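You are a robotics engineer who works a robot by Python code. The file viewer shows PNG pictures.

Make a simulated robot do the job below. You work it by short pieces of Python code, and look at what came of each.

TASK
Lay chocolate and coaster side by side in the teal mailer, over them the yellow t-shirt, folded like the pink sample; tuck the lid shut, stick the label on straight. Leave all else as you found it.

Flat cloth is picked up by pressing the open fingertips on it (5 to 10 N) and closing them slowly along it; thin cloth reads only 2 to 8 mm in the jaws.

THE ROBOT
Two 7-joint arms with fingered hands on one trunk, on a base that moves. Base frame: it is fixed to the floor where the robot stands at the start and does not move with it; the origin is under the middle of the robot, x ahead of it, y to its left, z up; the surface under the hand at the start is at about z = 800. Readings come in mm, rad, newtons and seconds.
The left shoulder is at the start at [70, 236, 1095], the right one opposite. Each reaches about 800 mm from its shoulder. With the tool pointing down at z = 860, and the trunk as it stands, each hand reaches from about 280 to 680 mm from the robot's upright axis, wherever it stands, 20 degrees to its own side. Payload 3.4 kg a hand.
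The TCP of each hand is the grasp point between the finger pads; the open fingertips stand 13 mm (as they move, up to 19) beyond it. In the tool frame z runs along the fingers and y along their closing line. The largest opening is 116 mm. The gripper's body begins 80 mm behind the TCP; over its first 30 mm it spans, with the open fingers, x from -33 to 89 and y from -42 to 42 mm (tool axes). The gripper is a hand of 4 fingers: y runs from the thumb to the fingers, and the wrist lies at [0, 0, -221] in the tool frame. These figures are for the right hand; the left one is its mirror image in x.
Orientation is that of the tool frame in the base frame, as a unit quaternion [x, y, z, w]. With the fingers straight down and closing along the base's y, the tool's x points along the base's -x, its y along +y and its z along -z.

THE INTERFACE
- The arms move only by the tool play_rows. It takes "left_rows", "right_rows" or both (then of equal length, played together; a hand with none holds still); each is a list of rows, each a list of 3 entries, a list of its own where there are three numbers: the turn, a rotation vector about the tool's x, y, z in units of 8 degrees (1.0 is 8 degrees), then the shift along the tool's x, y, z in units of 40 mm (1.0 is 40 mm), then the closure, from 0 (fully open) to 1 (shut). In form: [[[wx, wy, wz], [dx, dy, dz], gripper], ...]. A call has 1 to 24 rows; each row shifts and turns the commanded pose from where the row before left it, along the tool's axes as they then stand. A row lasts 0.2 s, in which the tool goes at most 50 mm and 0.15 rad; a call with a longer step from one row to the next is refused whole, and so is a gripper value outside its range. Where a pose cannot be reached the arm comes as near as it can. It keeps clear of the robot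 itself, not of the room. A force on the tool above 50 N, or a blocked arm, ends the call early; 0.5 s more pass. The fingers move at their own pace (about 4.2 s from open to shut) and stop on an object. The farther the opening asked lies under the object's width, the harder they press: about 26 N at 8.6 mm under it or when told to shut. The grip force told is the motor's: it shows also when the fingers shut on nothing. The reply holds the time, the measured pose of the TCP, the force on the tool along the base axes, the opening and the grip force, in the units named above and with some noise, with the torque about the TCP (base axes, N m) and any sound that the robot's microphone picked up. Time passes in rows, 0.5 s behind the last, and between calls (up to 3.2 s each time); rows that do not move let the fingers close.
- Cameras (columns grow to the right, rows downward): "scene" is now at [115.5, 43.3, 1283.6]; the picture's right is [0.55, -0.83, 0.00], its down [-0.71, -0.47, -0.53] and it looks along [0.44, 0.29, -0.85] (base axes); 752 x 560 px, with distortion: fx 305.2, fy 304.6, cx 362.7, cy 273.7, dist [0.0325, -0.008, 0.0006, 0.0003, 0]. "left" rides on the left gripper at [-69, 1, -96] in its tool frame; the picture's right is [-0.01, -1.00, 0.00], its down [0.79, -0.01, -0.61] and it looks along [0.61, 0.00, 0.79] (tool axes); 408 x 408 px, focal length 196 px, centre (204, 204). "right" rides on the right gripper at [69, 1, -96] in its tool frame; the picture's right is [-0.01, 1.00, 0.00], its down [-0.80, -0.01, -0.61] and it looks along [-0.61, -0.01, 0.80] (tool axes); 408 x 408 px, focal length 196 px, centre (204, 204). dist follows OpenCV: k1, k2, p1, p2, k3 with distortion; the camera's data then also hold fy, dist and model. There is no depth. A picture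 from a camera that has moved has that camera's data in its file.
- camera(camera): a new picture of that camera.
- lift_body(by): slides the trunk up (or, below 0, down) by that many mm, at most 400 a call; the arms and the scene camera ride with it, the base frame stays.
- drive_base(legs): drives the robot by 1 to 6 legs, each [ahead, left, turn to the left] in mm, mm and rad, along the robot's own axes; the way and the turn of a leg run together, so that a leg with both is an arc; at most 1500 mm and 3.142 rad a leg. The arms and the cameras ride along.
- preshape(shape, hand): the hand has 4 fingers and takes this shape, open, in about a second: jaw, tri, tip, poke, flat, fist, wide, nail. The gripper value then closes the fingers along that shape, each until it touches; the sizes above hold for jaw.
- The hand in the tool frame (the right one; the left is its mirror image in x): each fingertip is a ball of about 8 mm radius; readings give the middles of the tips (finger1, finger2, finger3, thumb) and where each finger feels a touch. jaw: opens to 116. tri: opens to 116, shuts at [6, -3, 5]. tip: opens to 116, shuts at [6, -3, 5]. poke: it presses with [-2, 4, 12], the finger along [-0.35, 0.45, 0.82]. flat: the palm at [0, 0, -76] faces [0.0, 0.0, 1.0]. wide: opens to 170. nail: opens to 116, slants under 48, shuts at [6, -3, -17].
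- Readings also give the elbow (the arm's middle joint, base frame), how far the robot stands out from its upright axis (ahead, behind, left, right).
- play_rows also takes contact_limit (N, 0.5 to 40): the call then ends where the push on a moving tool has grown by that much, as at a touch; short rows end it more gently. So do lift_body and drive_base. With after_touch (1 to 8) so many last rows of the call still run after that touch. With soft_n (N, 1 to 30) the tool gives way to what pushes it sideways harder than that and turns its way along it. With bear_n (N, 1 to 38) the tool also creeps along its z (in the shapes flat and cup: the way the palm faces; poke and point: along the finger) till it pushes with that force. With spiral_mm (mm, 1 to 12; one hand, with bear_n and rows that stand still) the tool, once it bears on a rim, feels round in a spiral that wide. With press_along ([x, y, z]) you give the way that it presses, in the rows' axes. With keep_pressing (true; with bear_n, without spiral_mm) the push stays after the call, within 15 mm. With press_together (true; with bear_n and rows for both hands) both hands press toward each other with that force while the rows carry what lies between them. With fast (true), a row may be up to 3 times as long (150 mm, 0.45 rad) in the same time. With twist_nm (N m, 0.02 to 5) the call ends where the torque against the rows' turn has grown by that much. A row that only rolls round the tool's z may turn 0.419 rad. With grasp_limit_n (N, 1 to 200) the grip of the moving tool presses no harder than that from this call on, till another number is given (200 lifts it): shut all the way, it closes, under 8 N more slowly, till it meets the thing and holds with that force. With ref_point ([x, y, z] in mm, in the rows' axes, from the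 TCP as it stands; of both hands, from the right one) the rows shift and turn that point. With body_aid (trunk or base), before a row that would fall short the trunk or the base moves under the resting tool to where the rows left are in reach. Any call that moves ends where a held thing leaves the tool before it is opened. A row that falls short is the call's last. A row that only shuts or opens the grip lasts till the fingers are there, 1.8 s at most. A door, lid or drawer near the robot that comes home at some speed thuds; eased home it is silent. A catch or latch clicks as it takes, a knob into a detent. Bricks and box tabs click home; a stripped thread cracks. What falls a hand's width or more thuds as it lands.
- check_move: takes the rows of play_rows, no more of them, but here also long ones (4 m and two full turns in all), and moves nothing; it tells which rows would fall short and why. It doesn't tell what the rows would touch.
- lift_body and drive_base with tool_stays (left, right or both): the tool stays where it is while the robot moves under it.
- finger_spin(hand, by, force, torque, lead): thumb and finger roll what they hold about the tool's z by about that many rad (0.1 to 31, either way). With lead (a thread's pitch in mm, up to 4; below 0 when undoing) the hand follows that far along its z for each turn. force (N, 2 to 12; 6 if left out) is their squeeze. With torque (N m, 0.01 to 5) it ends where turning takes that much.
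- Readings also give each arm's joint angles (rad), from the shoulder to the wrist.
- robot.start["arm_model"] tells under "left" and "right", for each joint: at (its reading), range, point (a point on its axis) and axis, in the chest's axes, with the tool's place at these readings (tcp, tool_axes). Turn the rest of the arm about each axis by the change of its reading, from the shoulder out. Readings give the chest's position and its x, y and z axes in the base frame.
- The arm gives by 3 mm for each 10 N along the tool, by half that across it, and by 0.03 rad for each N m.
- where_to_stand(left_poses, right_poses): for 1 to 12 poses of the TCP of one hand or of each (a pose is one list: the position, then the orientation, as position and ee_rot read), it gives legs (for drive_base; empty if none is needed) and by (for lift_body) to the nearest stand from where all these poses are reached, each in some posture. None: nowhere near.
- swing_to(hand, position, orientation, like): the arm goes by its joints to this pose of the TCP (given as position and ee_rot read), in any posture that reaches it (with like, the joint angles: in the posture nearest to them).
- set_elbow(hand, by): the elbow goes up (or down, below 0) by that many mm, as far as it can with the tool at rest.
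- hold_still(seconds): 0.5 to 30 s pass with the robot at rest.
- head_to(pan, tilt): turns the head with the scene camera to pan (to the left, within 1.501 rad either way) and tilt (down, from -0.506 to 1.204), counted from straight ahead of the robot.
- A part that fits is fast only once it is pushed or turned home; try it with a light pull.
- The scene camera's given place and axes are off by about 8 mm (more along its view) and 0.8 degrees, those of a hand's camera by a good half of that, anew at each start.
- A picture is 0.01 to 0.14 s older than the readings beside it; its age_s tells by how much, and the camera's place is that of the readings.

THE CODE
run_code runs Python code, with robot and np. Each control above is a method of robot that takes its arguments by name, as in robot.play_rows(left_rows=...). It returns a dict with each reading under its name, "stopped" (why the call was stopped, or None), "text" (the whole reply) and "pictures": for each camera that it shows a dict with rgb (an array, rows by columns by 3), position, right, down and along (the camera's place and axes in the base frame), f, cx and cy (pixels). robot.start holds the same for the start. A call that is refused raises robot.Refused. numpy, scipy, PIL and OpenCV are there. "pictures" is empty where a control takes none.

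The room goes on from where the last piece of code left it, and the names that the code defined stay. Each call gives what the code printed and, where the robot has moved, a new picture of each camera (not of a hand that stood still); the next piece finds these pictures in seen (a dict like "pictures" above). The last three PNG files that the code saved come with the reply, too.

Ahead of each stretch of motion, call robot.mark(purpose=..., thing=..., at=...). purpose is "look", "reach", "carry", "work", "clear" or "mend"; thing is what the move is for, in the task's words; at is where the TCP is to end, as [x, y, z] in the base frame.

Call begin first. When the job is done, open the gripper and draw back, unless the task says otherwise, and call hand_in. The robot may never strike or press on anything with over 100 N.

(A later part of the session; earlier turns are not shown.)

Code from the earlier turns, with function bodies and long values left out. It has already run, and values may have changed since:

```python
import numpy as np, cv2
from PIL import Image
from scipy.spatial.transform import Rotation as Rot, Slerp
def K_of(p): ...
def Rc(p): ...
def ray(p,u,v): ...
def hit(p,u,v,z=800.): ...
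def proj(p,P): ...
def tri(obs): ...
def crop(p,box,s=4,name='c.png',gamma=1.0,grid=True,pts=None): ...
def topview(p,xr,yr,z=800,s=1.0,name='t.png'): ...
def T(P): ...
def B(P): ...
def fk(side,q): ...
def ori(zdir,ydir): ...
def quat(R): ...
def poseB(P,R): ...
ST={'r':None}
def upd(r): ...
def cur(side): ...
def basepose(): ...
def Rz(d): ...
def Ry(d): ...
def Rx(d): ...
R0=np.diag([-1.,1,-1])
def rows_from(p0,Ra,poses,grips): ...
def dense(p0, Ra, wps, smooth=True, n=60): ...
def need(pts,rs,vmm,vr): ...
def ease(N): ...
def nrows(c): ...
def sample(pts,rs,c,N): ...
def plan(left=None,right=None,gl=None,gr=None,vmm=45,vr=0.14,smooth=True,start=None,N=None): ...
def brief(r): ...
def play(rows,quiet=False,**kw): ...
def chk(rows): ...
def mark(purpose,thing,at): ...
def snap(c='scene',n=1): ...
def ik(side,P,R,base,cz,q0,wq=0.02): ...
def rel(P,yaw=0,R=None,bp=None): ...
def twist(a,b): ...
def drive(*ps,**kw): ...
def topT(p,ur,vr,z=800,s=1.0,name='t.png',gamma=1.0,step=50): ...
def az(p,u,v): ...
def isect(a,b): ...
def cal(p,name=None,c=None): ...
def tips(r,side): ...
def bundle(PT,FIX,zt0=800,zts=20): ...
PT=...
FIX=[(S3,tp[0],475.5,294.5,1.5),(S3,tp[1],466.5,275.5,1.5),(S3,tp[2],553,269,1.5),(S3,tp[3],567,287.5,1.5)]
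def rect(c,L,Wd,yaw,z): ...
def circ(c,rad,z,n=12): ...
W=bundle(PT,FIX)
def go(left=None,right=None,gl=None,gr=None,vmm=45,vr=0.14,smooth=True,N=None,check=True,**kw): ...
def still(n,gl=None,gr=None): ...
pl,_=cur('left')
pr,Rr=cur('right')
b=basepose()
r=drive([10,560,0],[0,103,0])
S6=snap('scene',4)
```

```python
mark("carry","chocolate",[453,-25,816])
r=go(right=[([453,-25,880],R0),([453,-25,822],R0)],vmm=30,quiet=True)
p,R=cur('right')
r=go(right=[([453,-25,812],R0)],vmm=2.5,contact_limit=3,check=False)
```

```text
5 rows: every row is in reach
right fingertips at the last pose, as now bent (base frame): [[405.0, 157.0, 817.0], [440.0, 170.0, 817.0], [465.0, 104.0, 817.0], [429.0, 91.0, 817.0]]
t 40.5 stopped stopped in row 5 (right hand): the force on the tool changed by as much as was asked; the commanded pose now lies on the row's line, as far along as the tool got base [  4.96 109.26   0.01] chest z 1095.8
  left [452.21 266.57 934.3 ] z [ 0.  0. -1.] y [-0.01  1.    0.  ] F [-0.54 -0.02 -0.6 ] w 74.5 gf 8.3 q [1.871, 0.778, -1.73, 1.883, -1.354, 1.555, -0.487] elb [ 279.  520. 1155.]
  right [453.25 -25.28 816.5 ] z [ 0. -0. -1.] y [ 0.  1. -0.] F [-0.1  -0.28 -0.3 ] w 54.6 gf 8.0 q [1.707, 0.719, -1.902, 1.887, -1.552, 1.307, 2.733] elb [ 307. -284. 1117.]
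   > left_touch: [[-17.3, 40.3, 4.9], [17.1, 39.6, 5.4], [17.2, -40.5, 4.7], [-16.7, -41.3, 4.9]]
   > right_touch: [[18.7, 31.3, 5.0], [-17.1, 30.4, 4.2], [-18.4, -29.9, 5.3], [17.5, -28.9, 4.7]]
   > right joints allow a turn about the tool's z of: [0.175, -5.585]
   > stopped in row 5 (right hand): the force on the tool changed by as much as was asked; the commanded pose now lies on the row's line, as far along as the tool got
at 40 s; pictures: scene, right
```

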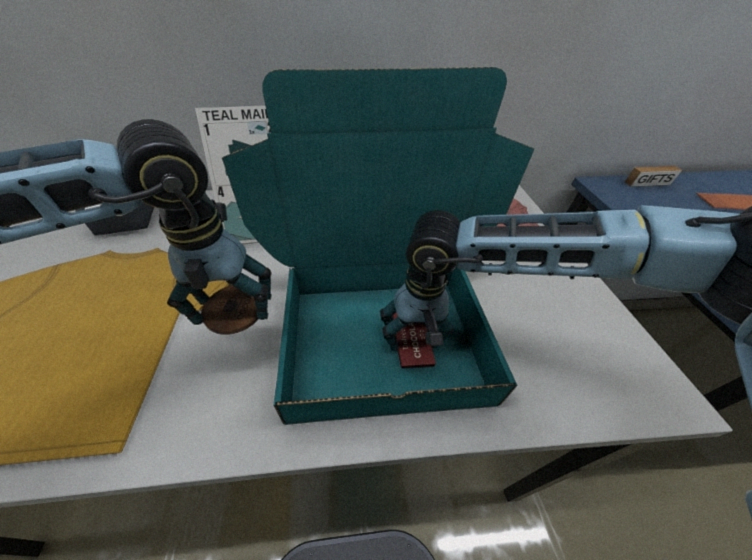

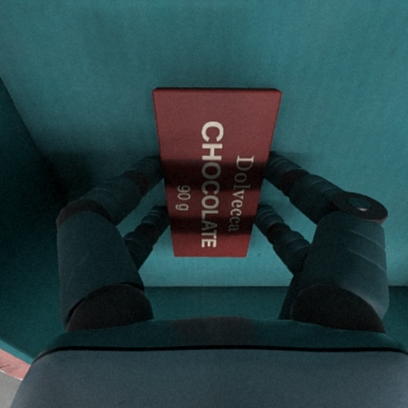

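```python
def segd(a,b,c,d):
    t=np.linspace(0,1,15)[:,None]; P=a+(b-a)*t; Q=c+(d-c)*t
    return np.linalg.norm(P[:,None]-Q[None],axis=2).min()
def chain(pts,P): return [(pts[1],pts[3]),(pts[3],pts[5]),(pts[5],np.array(P,float))]
def sim(base,cz,Lp,Rp,ql,qr,pr=True):
    out=[]
    for (pl,Rl),(pr_,Rr) in zip(Lp,Rp):
        ql,el,al,ptl=ik('left',pl,Rl,base,cz,ql); qr,er,ar,ptr=ik('right',pr_,Rr,base,cz,qr)
        d=min(segd(*a,*b) for a in chain(ptl,pl) for b in chain(ptr,pr_))
        print(np.array(pl).round(),np.array(pr_).round(),'err',round(el),round(er),'d',round(d),ql,qr,ptl[3].round(),ptr[3].round())
RL=R0; RR=Rz(180)@R0
ql=[1.87,0.78,-1.73,1.88,-1.35,1.55,-0.5]; qr=[1.87,0.78,-1.73,1.88,-1.35,1.55,-0.5]
for base in ([50,593,0],[40,540,0.2],[40,470,0.4]):
    print(base)
    Lp=[([335,v,z],RL) for v,z in ((440,815),(503,870),(566,820))]
    Rp=[([600,v,z],Rz(y)@RR) for v,z,y in ((372,815,25),(503,930,0),(634,820,-25))]
    sim(np.array(base,float),1095,Lp,Rp,ql,qr)
```

```text
[50, 593, 0]
[335 440 815] [600 372 815] err 0 0 d 197 [ 1.63 -0.24 -1.79  1.58 -1.51  1.34  0.23] [ 1.62  0.66 -1.83  1.35 -1.48  1.36 -1.33] [ 376.  734. 1104.] [ 350.  209. 1099.]
[335 503 870] [600 503 930] err 0 0 d 192 [ 1.73  0.   -1.69  1.86 -1.45  1.41  0.27] [ 1.79  0.33 -1.75  1.21 -1.34  1.55 -0.72] [ 388.  800. 1137.] [ 379.  293. 1150.]
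[335 566 820] [600 634 820] err 0 0 d 140 [ 1.68  0.2  -1.83  2.07 -1.58  1.31  0.28] [ 1.56 -0.15 -1.82  0.72 -1.39  1.4  -0.27] [ 390.  855. 1120.] [ 383.  424. 1087.]
[40, 540, 0.2]
[335 440 815] [600 372 815] err 0 0 d 209 [ 1.63 -0.27 -1.78  1.6  -1.52  1.34  0.08] [ 1.66  0.88 -1.87  1.55 -1.51  1.34 -1.16] [ 330.  737. 1104.] [ 383.  169. 1103.]
[335 503 870] [600 503 930] err 0 0 d 220 [ 1.73 -0.02 -1.69  1.85 -1.45  1.41  0.08] [ 1.82  0.52 -1.77  1.35 -1.34  1.55 -0.56] [ 331.  805. 1136.] [ 416.  260. 1152.]
[335 566 820] [600 634 820] err 0 0 d 174 [ 1.68  0.19 -1.82  2.03 -1.58  1.32  0.05] [ 1.59  0.03 -1.83  0.86 -1.39  1.39 -0.12] [ 322.  861. 1118.] [ 418.  395. 1092.]
[40, 470, 0.4]
[335 440 815] [600 372 815] err 0 0 d 221 [ 1.63 -0.22 -1.78  1.69 -1.54  1.34 -0.07] [ 1.69  1.06 -1.9   1.72 -1.55  1.34 -0.96] [ 285.  733. 1105.] [ 427.  130. 1104.]
[335 503 870] [600 503 930] err 0 0 d 243 [ 1.72  0.02 -1.68  1.89 -1.46  1.42 -0.13] [ 1.84  0.66 -1.79  1.47 -1.35  1.55 -0.39] [ 269.  798. 1134.] [ 460.  232. 1152.]
[335 566 820] [600 634 820] err 0 0 d 200 [ 1.67  0.22 -1.82  2.01 -1.58  1.33 -0.2 ] [ 1.59  0.15 -1.84  0.92 -1.39  1.38  0.02] [ 248.  849. 1115.] [ 453.  372. 1094.]
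at 40 s; pictures: none, as the robot has not moved
```

```python
mark("clear","chocolate",[440,-140,935])
r=play(still(1,gr=0.40),quiet=True); print(r['right_grip_width'],r['stopped'])
mark("carry","coaster",[453,74,816])
p,R=cur('right')
r=go(right=[([p[0],p[1],870],R0),([450,-45,925],Rz(15)@R0),([440,-140,935],Rz(90)@R0)],
     left=[([453,170,935],R0),([453,80,915],R0),([453,74,870],R0),([453,74,822],R0)],vmm=35,quiet=True)
print(r['stopped'],cur('left')[0],r['right_grip_width'])
r=go(left=[([453,74,811],R0)],vmm=2.5,contact_limit=3,check=False)
```

```text
69.8 None
15 rows: every row is in reach
left fingertips at the last pose, as now bent (base frame): [[403.0, 273.0, 818.0], [368.0, 260.0, 818.0], [399.0, 174.0, 818.0], [435.0, 186.0, 818.0]]
right fingertips at the last pose, as now bent (base frame): [[427.0, -14.0, 929.0], [414.0, 22.0, 929.0], [495.0, 51.0, 929.0], [508.0, 15.0, 929.0]]
None [452.98  72.79 822.1 ] 70.0
t 47.6 stopped stopped in row 5 (left hand): the force on the tool changed by as much as was asked; the commanded pose now lies on the row's line, as far along as the tool got base [  4.96 109.26   0.01] chest z 1095.0
  left [453.33  73.19 816.5 ] z [-0. -0. -1.] y [-0.  1. -0.] F [0.03 0.09 0.2 ] w 75.2 gf 7.7 q [1.642, 0.12, -1.824, 1.477, -1.477, 1.33, -0.244] elb [ 350.  354. 1108.]
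  right [ 440.11 -140.08  934.4 ] z [-0.01  0.   -1.  ] y [-1.   -0.    0.01] F [-0.32  0.01  0.3 ] w 70.0 gf 0.0 q [1.855, 1.114, -1.696, 1.995, -1.401, 1.635, 0.892] elb [ 226. -357. 1133.]
   > left_touch: [[-16.8, 40.2, 5.1], [17.3, 40.4, 5.4], [17.0, -41.5, 6.1], [-17.0, -40.8, 4.5]]
   > left joints allow a turn about the tool's z of: [2.618, -3.316]
   > stopped in row 5 (left hand): the force on the tool changed by as much as was asked; the commanded pose now lies on the row's line, as far along as the tool got
at 48 s; pictures: scene, right, left
```

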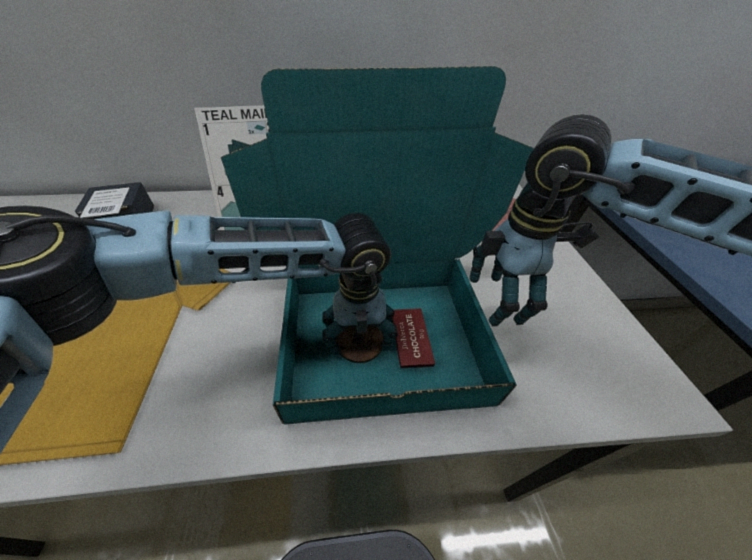

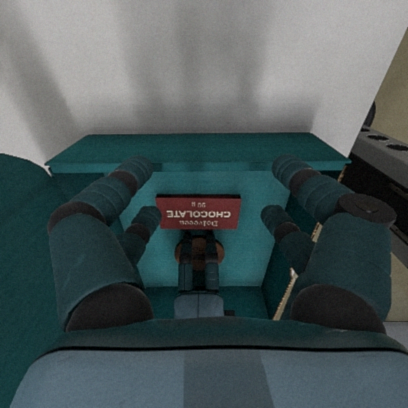

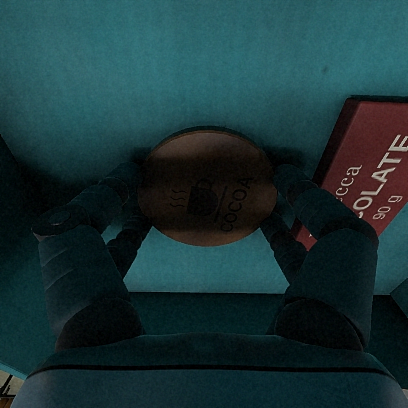

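```python
mark("clear","coaster",[350,110,935])
r=play(still(1,gl=0.25),quiet=True); print(r['left_grip_width'],r['stopped'])
p,R=cur('left')
r=go(left=[([p[0],p[1],870],R0),([445,78,925],R0),([350,110,935],R0)],right=[([440,-125,935],Rz(180)@R0)],gl=[0.25,0.25,0.25,0.62,0.62],gr=0.62,vr=0.148)
S7=snap('scene',4); L7=snap('left',3); R7=snap('right',3)
mark("reach","yellow t-shirt",[480,360,935])
r=drive([42,593,0])
```

```text
86.3 None
13 rows: every row is in reach
left fingertips at the last pose, as now bent (base frame): [[293.0, 278.0, 931.0], [257.0, 266.0, 930.0], [291.0, 170.0, 930.0], [327.0, 181.0, 931.0]]
right fingertips at the last pose, as now bent (base frame): [[489.0, -1.0, 930.0], [453.0, -14.0, 930.0], [424.0, 66.0, 929.0], [459.0, 79.0, 930.0]]
t 51.7 stopped None base [  4.96 109.26   0.01] chest z 1096.1
  left [350.55 110.37 935.  ] z [-0.    0.01 -1.  ] y [0.01 1.   0.01] F [ 0.21 -0.29 -0.3 ] w 43.4 gf 0.1 q [1.866, 0.342, -1.634, 1.979, -1.302, 1.503, 0.028] elb [ 331.  414. 1172.]
  right [ 439.77 -125.17  934.7 ] z [ 0.  0. -1.] y [-0. -1. -0.] F [-0.02 -0.63 -0.1 ] w 44.5 gf 0.0 q [1.777, 1.08, -1.611, 2.002, -1.424, 1.653, -0.628] elb [ 236. -353. 1127.]
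   > left joints allow a turn about the tool's z of: [2.967, -4.014]
   > right joints allow a turn about the tool's z of: [3.665, -2.269]
t 55.1 stopped None base [ 47.79 604.44  -0.01] chest z 1096.1
  left [390.5  595.53 935.1 ] z [-0.  0. -1.] y [0.03 1.   0.  ] F [-0.03  0.22 -0.1 ] w 43.8 gf 0.1 q [1.864, 0.344, -1.632, 1.979, -1.3, 1.503, 0.026] elb [ 378.  899. 1172.]
  right [473.9  357.73 934.8 ] z [ 0.  0. -1.] y [-0.03 -1.   -0.  ] F [ 0.19 -0.07  0.1 ] w 44.5 gf 0.0 q [1.777, 1.08, -1.611, 2.002, -1.424, 1.655, -0.628] elb [ 264.  135. 1127.]
at 55 s; pictures: scene, right, left
```

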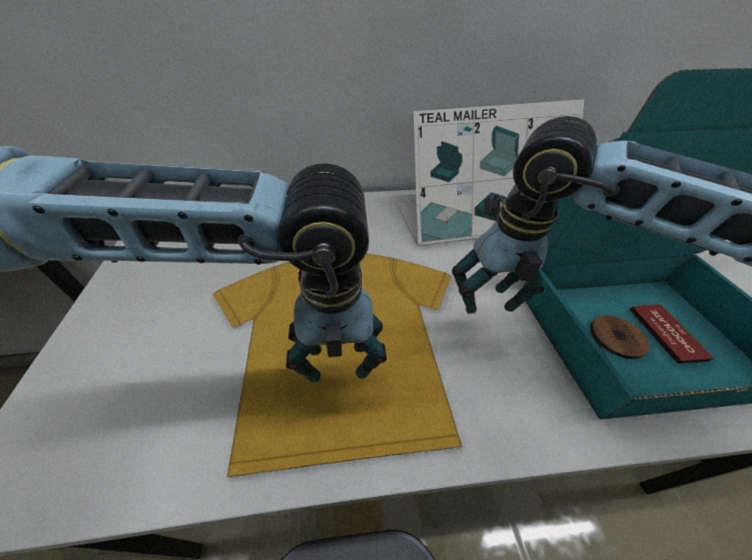

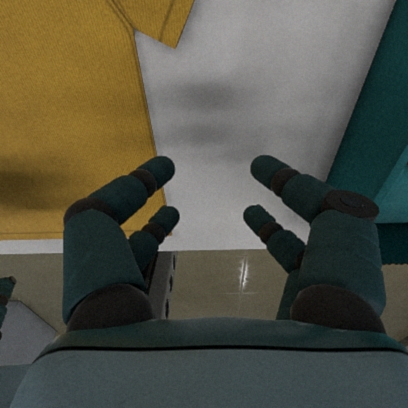

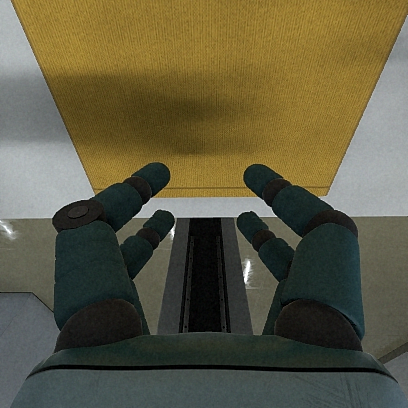

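```python
S8=snap('scene',3); L8=snap('left',2); R8=snap('right',2)
print(basepose(), ST['r']['robot x, y, heading'])
SP=B(np.array([W[k] for k in ('slvRtop','slvRbot','pitR','pitL','neckR','slvLtop','hemR','hemL','FLb','FLt','cardL')]))
crop(S8,(180,220,680,500),3,'a.png',0.8,pts=proj(cal(S8),SP))
a=crop(L8,(0,0,408,408),2,'b.png',0.8,pts=proj(cal(L8),SP)); b=crop(R8,(0,0,408,408),2,'b.png',0.8,pts=proj(cal(R8),SP))
Image.fromarray(np.hstack([a,b])).save('b.png')
print(T(hit(cal(S8),227.5,476.5,802)),T(hit(cal(S8),462,448,802)))
```

```text
[ 47.79 604.44  -0.01] [-161.2, 584.5, 0.337]
[304.54 757.28 802.  ] [302.49 426.79 802.  ]
at 55 s; pictures: a.png, b.png
```

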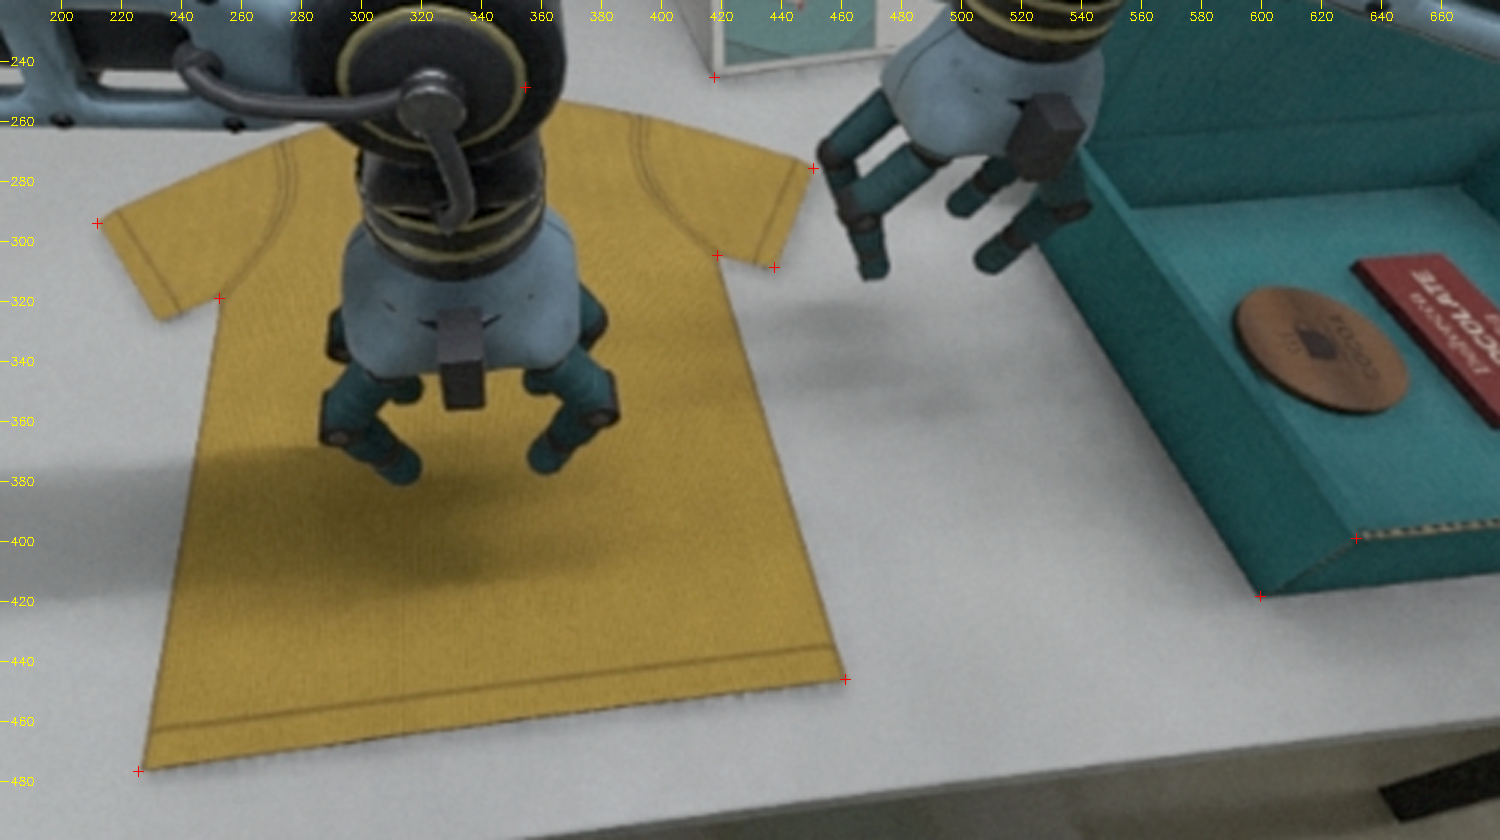

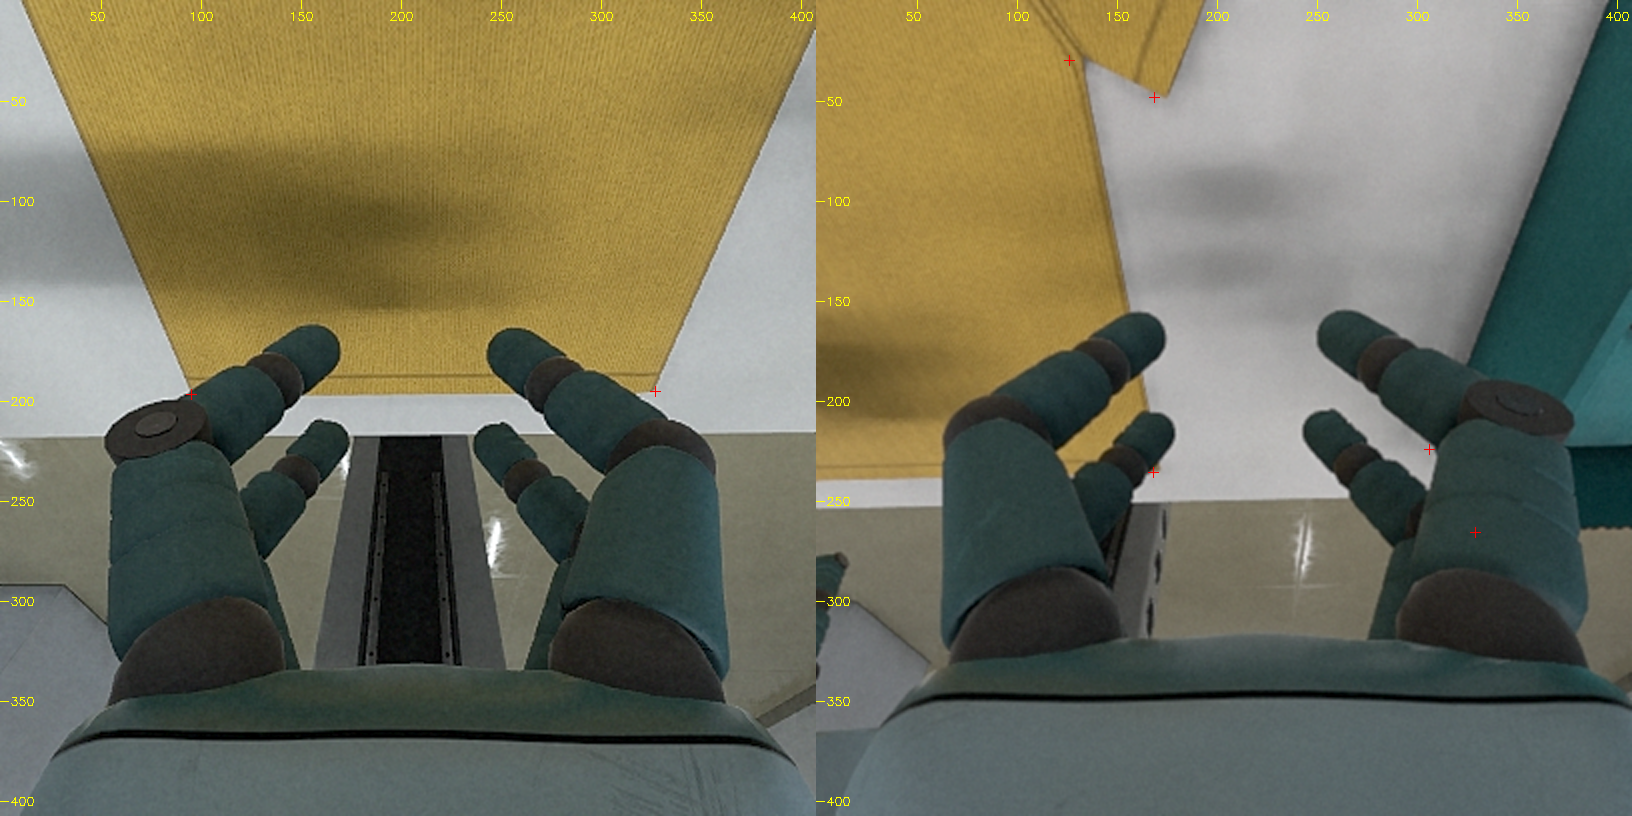

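```python
crop(R8,(110,0,310,250),5,'a.png',0.7,pts=proj(cal(R8),tips(R8['state'],'right')))
crop(L8,(110,140,310,250),5,'b.png',0.7,pts=proj(cal(L8),tips(L8['state'],'left')))
print(R8['state']['right_fingertips'],L8['state']['left_fingertips'])
print(proj(cal(R8),tips(R8['state'],'right')),proj(R8,tips(R8['state'],'right')))
print(proj(cal(L8),tips(L8['state'],'left')),proj(L8,tips(L8['state'],'left')))
print(proj(cal(S8),tips(S8['state'],'left')),proj(cal(S8),tips(S8['state'],'right')))
```

```text
[[19.3, 30.1, 4.2], [-18.8, 30.4, 5.3], [-19.7, -29.6, 3.9], [19.3, -30.0, 4.5]] [[-18.9, 30.2, 5.7], [18.5, 29.9, 4.9], [19.8, -29.6, 4.6], [-19.2, -30.3, 4.6]]
[[258.15 169.09]
 [249.77 217.02]
 [164.88 219.91]
 [155.55 169.81]] [[256.65 166.84]
 [248.33 216.34]
 [161.36 219.41]
 [151.04 167.67]]
[[156.62 174.2 ]
 [163.93 221.7 ]
 [247.95 224.87]
 [259.04 176.46]] [[152.33 166.12]
 [160.89 216.63]
 [247.75 218.85]
 [258.89 167.27]]
[[316.12 349.17]
 [315.52 375.01]
 [362.31 372.52]
 [360.51 345.66]] [[500.85 287.11]
 [510.82 306.11]
 [472.95 308.19]
 [464.4  289.18]]
at 55 s; pictures: a.png, b.png
```

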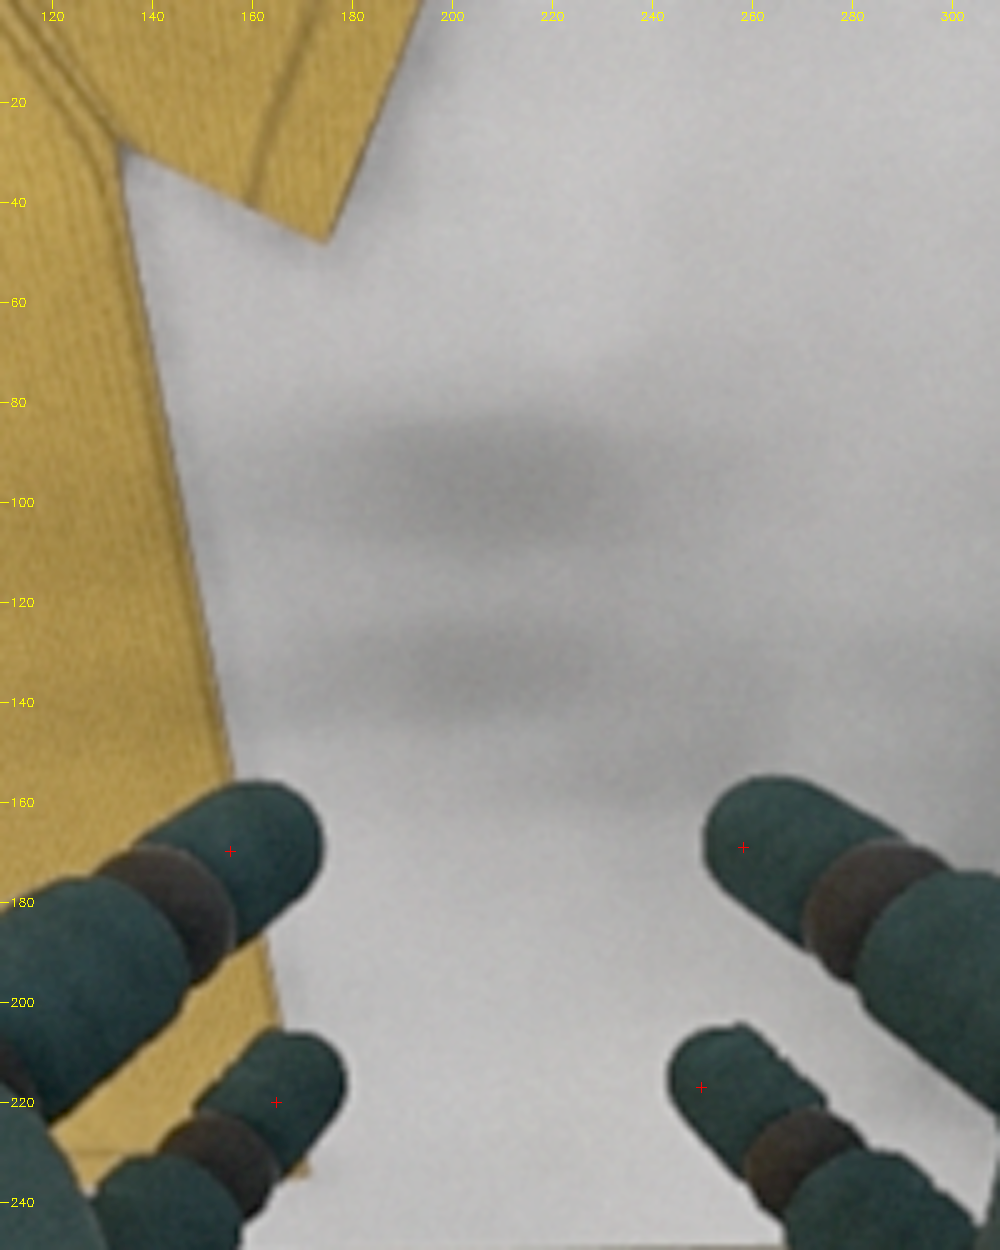

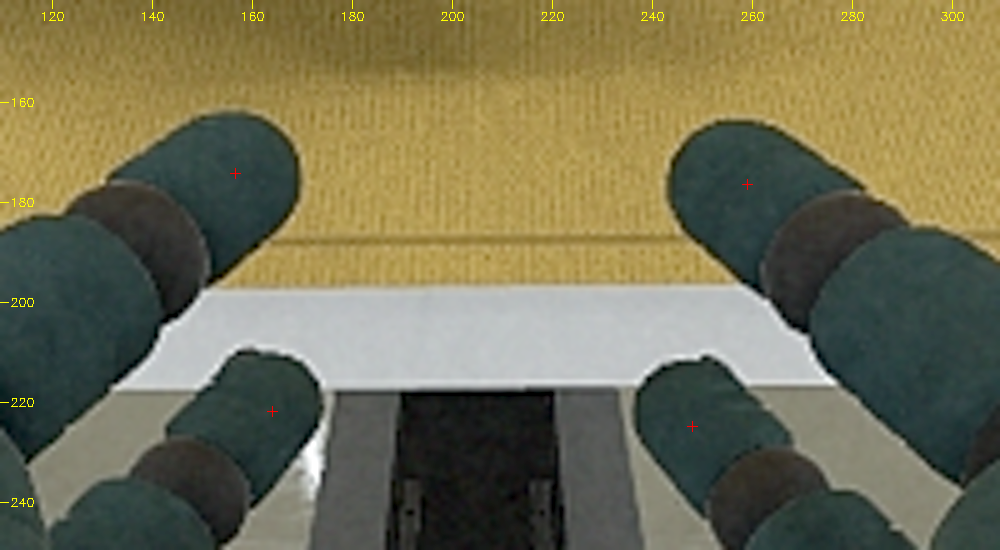

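```python
def nomtips(st,side,w):
    R=Rot.from_quat(st[side+'_ee_rot']).as_matrix(); m=1 if side=='right' else -1; y=w/2+8
    return np.array(st[side+'_position'])+np.array([[19*m,y,5],[-19*m,y,5],[-19*m,-y,5],[19*m,-y,5]])@R.T
tr=nomtips(R8['state'],'right',44); tl=nomtips(L8['state'],'left',44)
FIX=FIX[:4]+[(R8,tr[i],u,v,1.0) for i,(u,v) in enumerate([(264,168.5),(254,215.5),(168.3,216.5),(160.5,169)])]+[(L8,tl[i],u,v,1.0) for i,(u,v) in enumerate([(156,175.3),(163,220.5),(247.3,222),(257,177)])]
FIX+=[(S8,tl[1],314,375,1.5),(S8,tl[2],361.5,371.5,1.5),(S8,tr[1],510,305.5,1.5),(S8,tr[2],471,307.5,1.5)]
PT['slvRbot'][1].append((R8,174.7,48.3)); PT['pitR'][1].append((R8,133.5,28.5)); PT['hemR'][1].extend([(R8,171.5,235),(S8,462,448)]); PT['hemL'][1].append((S8,227.5,476.5))
W=bundle(PT,FIX,800,0.5)
```

```text
slvRtop [641.08 332.01 802.49] [0.3, 0.2, 0.9, 0.4]
slvRbot [552.26 387.49 803.19] [1.0, 0.5, 1.1, 0.8, 0.2]
pitR [567.26 422.81 802.03] [0.3, 0.6, 0.5, 0.7, 0.6]
pitL [566.31 758.4  802.38] [1.0, 0.3, 0.8]
neckR [756.02 538.07 801.29] [0.1, 0.8, 0.3, 1.6, 0.4, 0.5, 0.5]
neckL [754.2  643.89 802.07] [0.3, 0.1, 0.7, 0.4, 0.4]
slvLtop [640.81 851.01 802.45] [0.5, 0.3, 0.2, 0.2]
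hemR [304.38 424.97 801.58] [0.6, 0.6, 0.4, 1.7]
hemL [304.66 756.65 801.81] [0.4, 0.9, 0.9]
chFR [798.93 491.44 800.3 ] [0.3, 0.3]
chFL [804.75 548.47 800.16] [0.2, 0.2, 0.2]
chBRt [916.48 478.3  809.36] [0.4, 0.2, 0.2, 0.0, 0.2]
chBLt [921.99 537.49 809.8 ] [0.1, 0.2, 0.3, 0.1, 0.1, 0.3]
dispFR [838.17 593.01 800.6 ] [0.4, 0.6, 1.7, 0.5, 0.3, 0.1]
dispFL [815.33 708.   800.91] [0.3, 0.6, 0.9, 0.4, 0.8]
labFL [785.41 680.17 873.76] [1.2, 0.6, 0.8, 1.2, 0.4]
labFR [800.08 605.98 873.55] [0.5, 0.6, 0.5, 0.5, 0.3, 0.9]
labBL [898.19 703.61 875.84] [0.2, 0.1, 0.3]
labBR [913.26 627.26 875.37] [0.2, 0.3, 0.1]
coaster [847.71 866.67 807.8 ] [0.6, 0.1, 0.6, 0.4]
FLt [320.94 199.66 878.5 ] [0.6, 0.3, 0.6, 0.9, 0.4]
FLb [322.24 199.1  800.56] [0.6, 0.8, 0.6]
FLin [323.03 190.55 803.24] [0.2, 0.2]
FRt [ 321.54 -138.63  876.11] [0.9, 0.5]
FRb [ 323.23 -139.41  800.29] [0.9, 0.5]
BRt [ 580.32 -138.04  879.01] [0.3, 1.3, 1.4, 0.3, 0.7]
BRin [ 578.47 -129.25  803.45] [0.4, 0.8, 0.5, 1.3]
notch [321.22  28.73 868.39] [0.1, 1.2, 1.9]
tabBR [1016.74 -477.69  800.21] [0.3, 0.3]
tabFR [ 260.94 -474.46  800.22] [0.4, 0.6]
tabBL [1017.76 1118.23  800.  ] [0.8, 0.6]
tabFL [ 260.65 1116.88  800.25] [0.2, 1.0]
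cardL [754.48 380.39 800.29] [0.3, 0.2, 0.2]
chFRt [798.18 491.1  809.3 ] [0.4, 0.7, 0.1, 0.6]
chFLt [804.2  549.43 808.92] [0.1, 0.9, 0.8, 0.2]
dispTFR [837.2  591.55 871.55] [0.3, 0.4, 0.8]
dispTBR [940.01 613.6  873.14] [0.3, 0.3]
dispTBL [920.   728.29 872.51] [0.2, 0.3, 0.6]
peelR [826.28 599.31 870.7 ] [0.2, 0.3, 0.4]
fix [ 1.81 -1.2 ]
fix [ 1.87 -1.66]
fix [-0.1  -0.64]
fix [ 0.42 -0.26]
fix [-1.3  -0.61]
fix [-0.57  1.34]
fix [0.1  0.91]
fix [ 0.17 -0.26]
fix [-0.27 -0.56]
fix [-0.07  1.67]
fix [0.13 1.61]
fix [ 0.05 -0.47]
fix [0.01 0.33]
fix [-0.25  0.42]
fix [-0.25  0.3 ]
fix [0.35 0.49]
scene [1.8  1.12 1.99] [-0.05  0.61 -0.32]
left [-0.25 -4.16 -4.81] [ 0.04 -0.12 -0.64]
right [-4.61  0.21 -3.  ] [ 0.14 -0.02 -0.11]
table z 800.2224244387718
at 55 s; pictures: none, as the robot has not moved
```

```python
def g_of(w): return 1-w/116.
RR=Rz(180)@R0
cuffA=W['slvRbot'][:2]; cuffB=W['slvRtop'][:2]; d=(cuffB-cuffA)/np.linalg.norm(cuffB-cuffA); nR=np.array([-d[1],d[0]]); yawR=np.degrees(np.arctan2(-nR[0],nR[1])); print(nR,yawR)
w0=32; half=w0/2+8
cR=(cuffA+cuffB)/2+10*d+(half+1)*nR
cL=np.array([335,424.5+half+1])
Rs=Rz(yawR)@RR
app=plan(left=[([345,470,880],R0),([*cL,850],R0),([*cL,818],R0)],right=[([600,372,885],Rs),([*cR,850],Rs),([*cR,818],Rs)],gl=g_of(w0),gr=g_of(w0),vmm=40)
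c=chk(app)
def mirror(p,vf): return np.array([p[0],2*vf-p[1]])
fold=plan(left=[([*cL,818],R0),([335,501,850],R0),([335,545,822],R0)],right=[([*cR,818],Rs),([cR[0],501,910],RR),([cR[0],625,822],Rz(-yawR)@RR)],vmm=60)
c2=chk(fold)
if 'every row is in reach' in c['text'] and 'every row is in reach' in c2['text']:
    mark("reach","yellow t-shirt",[*cR,815])
    r=play(app,quiet=True)
    r=play(still(7,g_of(w0),g_of(w0)),bear_n=7,grasp_limit_n=200)
```

```text
[0.53 0.85] -31.98778114924275
7 rows: every row is in reach
left fingertips at the last pose, as now bent (base frame): [[169.0, 572.0, 813.0], [134.0, 559.0, 813.0], [154.0, 502.0, 813.0], [190.0, 515.0, 814.0]]
right fingertips at the last pose, as now bent (base frame): [[466.0, 530.0, 814.0], [429.0, 538.0, 813.0], [441.0, 597.0, 814.0], [478.0, 589.0, 814.0]]
14 rows: every row is in reach
left fingertips at the last pose, as now bent (base frame): [[137.0, 662.0, 817.0], [101.0, 649.0, 817.0], [122.0, 592.0, 817.0], [157.0, 605.0, 818.0]]
right fingertips at the last pose, as now bent (base frame): [[404.0, 794.0, 818.0], [381.0, 764.0, 817.0], [333.0, 802.0, 818.0], [357.0, 831.0, 818.0]]
t 59.3 stopped None base [ 47.82 604.53  -0.01] chest z 1096.2
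  left [334.65 449.21 815.3 ] z [ 0.    0.01 -1.  ] y [0.   1.   0.01] F [ 0.81 -0.4   8.2 ] w 31.3 gf 0.0 q [1.672, -0.25, -1.815, 1.587, -1.473, 1.309, 0.246] elb [ 378.  739. 1116.]
  right [618.5 375.7 815.4] z [ 0. -0. -1.] y [-0.53 -0.85  0.  ] F [-0.46 -0.68  6.9 ] w 31.9 gf 0.1 q [1.525, 0.611, -1.686, 1.232, -1.564, 1.424, -0.401] elb [ 354.  229. 1082.]
   > left_mean force: [0.75, -0.01, 5.68]
   > right_mean force: [-0.34, -0.75, 5.59]
   > left joints allow a turn about the tool's z of: [3.142, -2.793]
   > right joints allow a turn about the tool's z of: [3.316, -2.443]
at 59 s; pictures: scene, right, left
```

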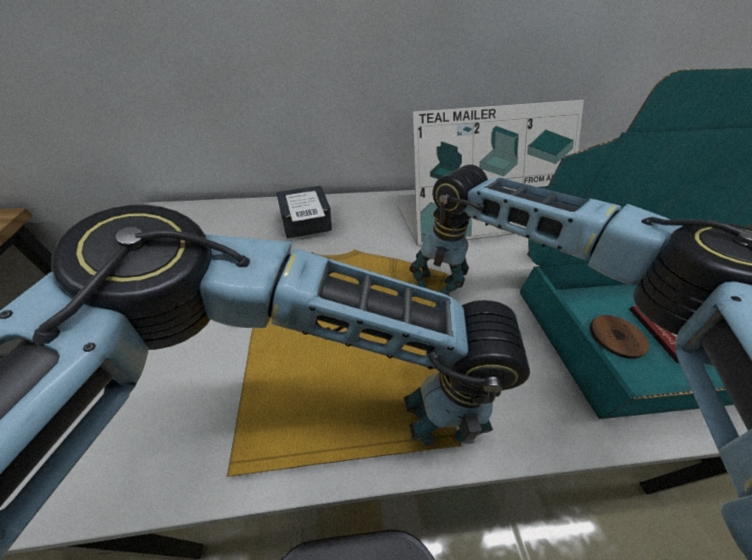

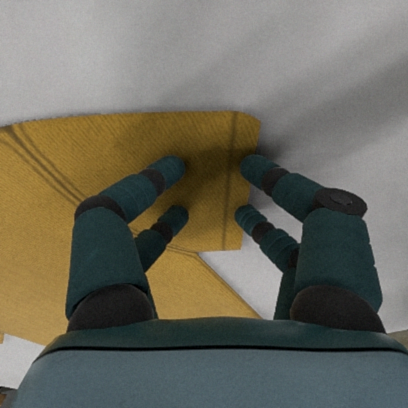

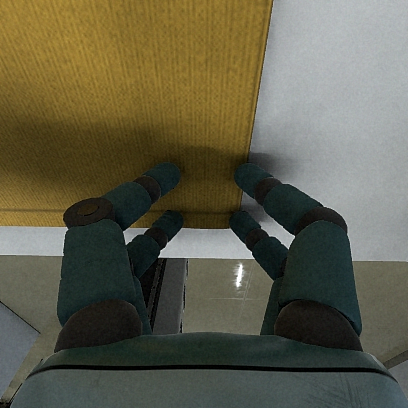

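```python
def pinch(w0,dl=None,dr=None,n=7,bear=7,frac=0.85):
    gs=list(np.linspace(g_of(w0),1,n+1)[1:]); o={}
    for sd,s in (('left',dl),('right',dr)):
        if s is None: continue
        o[sd+'_rows']=[[[0,0,0],[0,float(s*frac*w0/2/n/40),0],float(g)] for g in gs]+[[[0,0,0],[0,0,0],1.0]]*2
    return play(o,bear_n=bear)
mark("work","yellow t-shirt",[*(cR+14*nR),815])
r=pinch(32,+1,-1)
def hands(name='h.png',s=3,box=(70,60,340,300),g=0.6):
    a=crop(snap('left',2),box,s,name,g); b=crop(snap('right',2),box,s,name,g); Image.fromarray(np.hstack([a,b])).save(name)
hands()
```

```text
t 61.5 stopped None base [ 47.82 604.53  -0.01] chest z 1096.2
  left [333.83 461.63 813.2 ] z [ 0.  0. -1.] y [0. 1. 0.] F [ 0.04 -2.25  7.  ] w 16.4 gf 25.6 q [1.677, -0.201, -1.824, 1.651, -1.487, 1.288, 0.264] elb [ 381.  752. 1117.]
  right [625.13 386.38 812.6 ] z [ 0.  0. -1.] y [-0.53 -0.85 -0.  ] F [-2.23 -1.74  8.4 ] w 14.4 gf 25.7 q [1.515, 0.562, -1.682, 1.176, -1.562, 1.421, -0.408] elb [ 361.  240. 1079.]
   > left_mean force: [0.87, -1.96, 7.27]
   > right_mean force: [-0.8, -2.37, 7.38]
   > left joints allow a turn about the tool's z of: [3.142, -2.793]
   > right joints allow a turn about the tool's z of: [3.316, -2.443]
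at 62 s; pictures: scene, right, left, h.png
```

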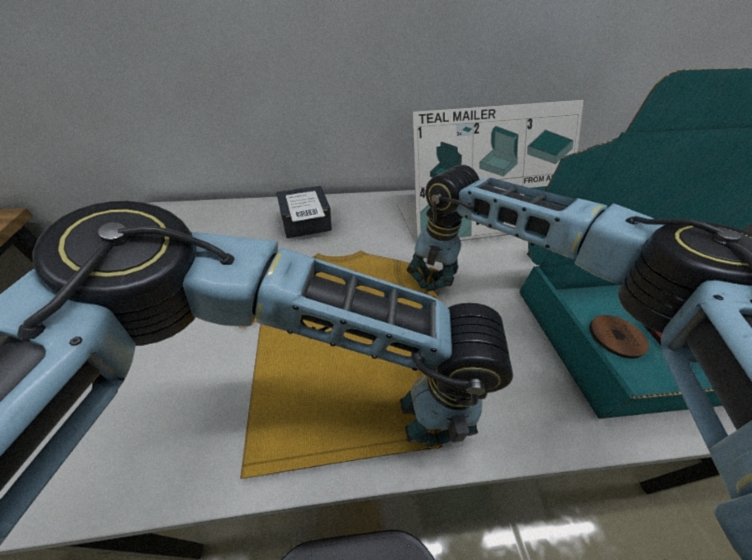

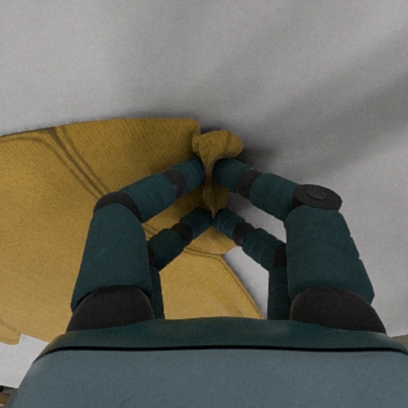

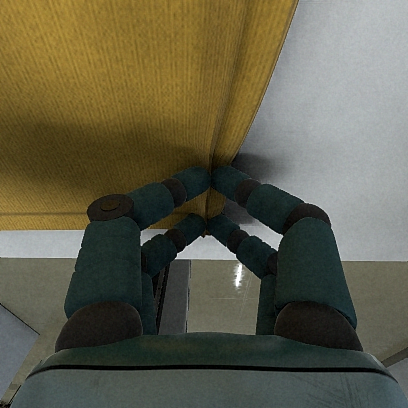

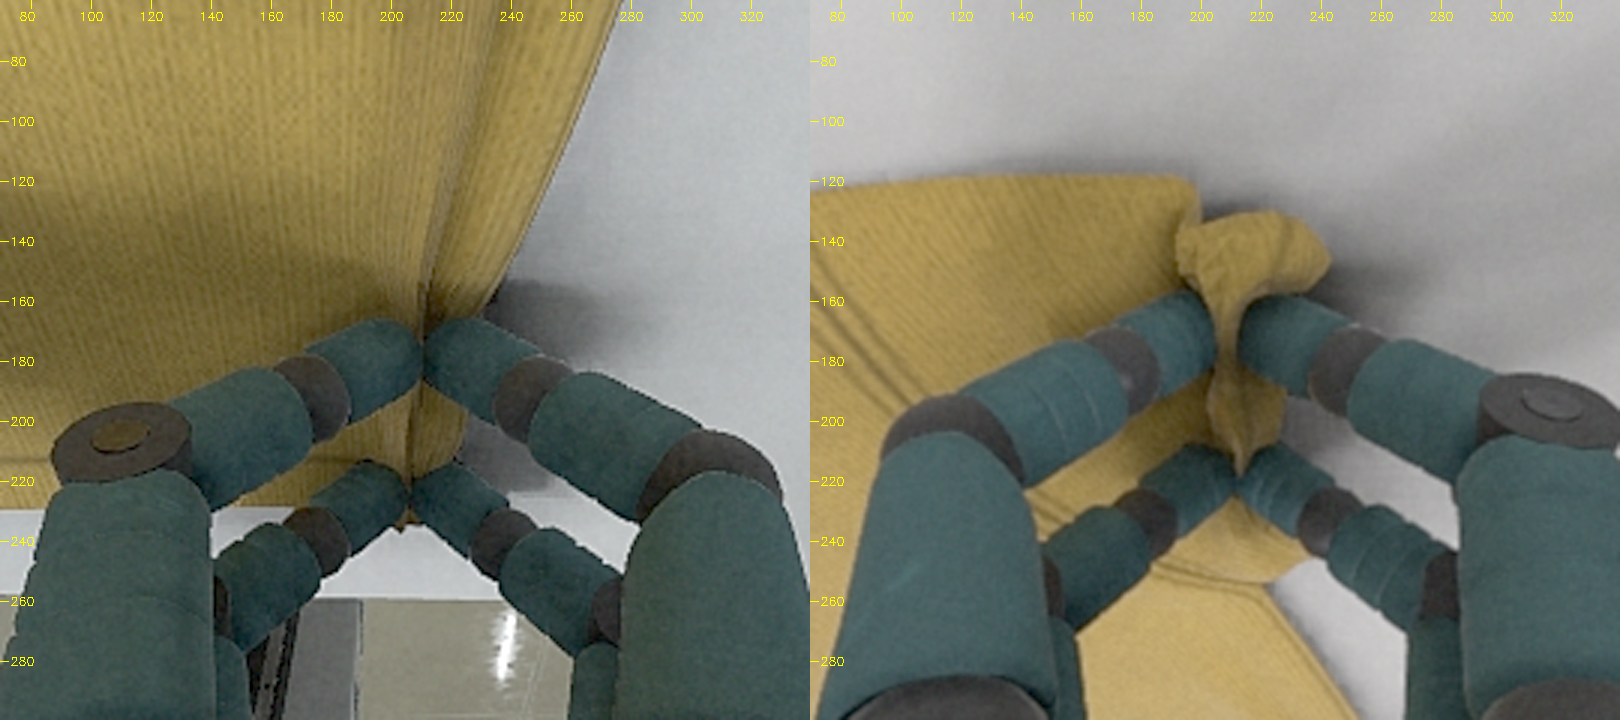

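```python
print(r['left_fingertips'],r['right_fingertips'])
S9=snap('scene',4); L9=snap('left',2); R9=snap('right',2)
topT(cal(S9),(250,800),(280,900),z=802,s=2,name='a.png',gamma=0.8)
a=topT(cal(L9),(280,460),(380,640),z=802,s=3,name='b.png',gamma=0.7)
b=topT(cal(R9),(300,760),(300,800),z=802,s=2,name='c.png',gamma=0.7)
```

```text
[[-19.5, 6.3, -0.1], [19.0, 7.8, 1.3], [18.9, -9.3, 1.5], [-18.9, -9.5, 0.9]] [[18.7, 6.5, 0.7], [-19.3, 8.4, 1.7], [-18.8, -7.1, 0.7], [18.6, -10.3, 1.9]]
at 62 s; pictures: a.png, b.png, c.png
```

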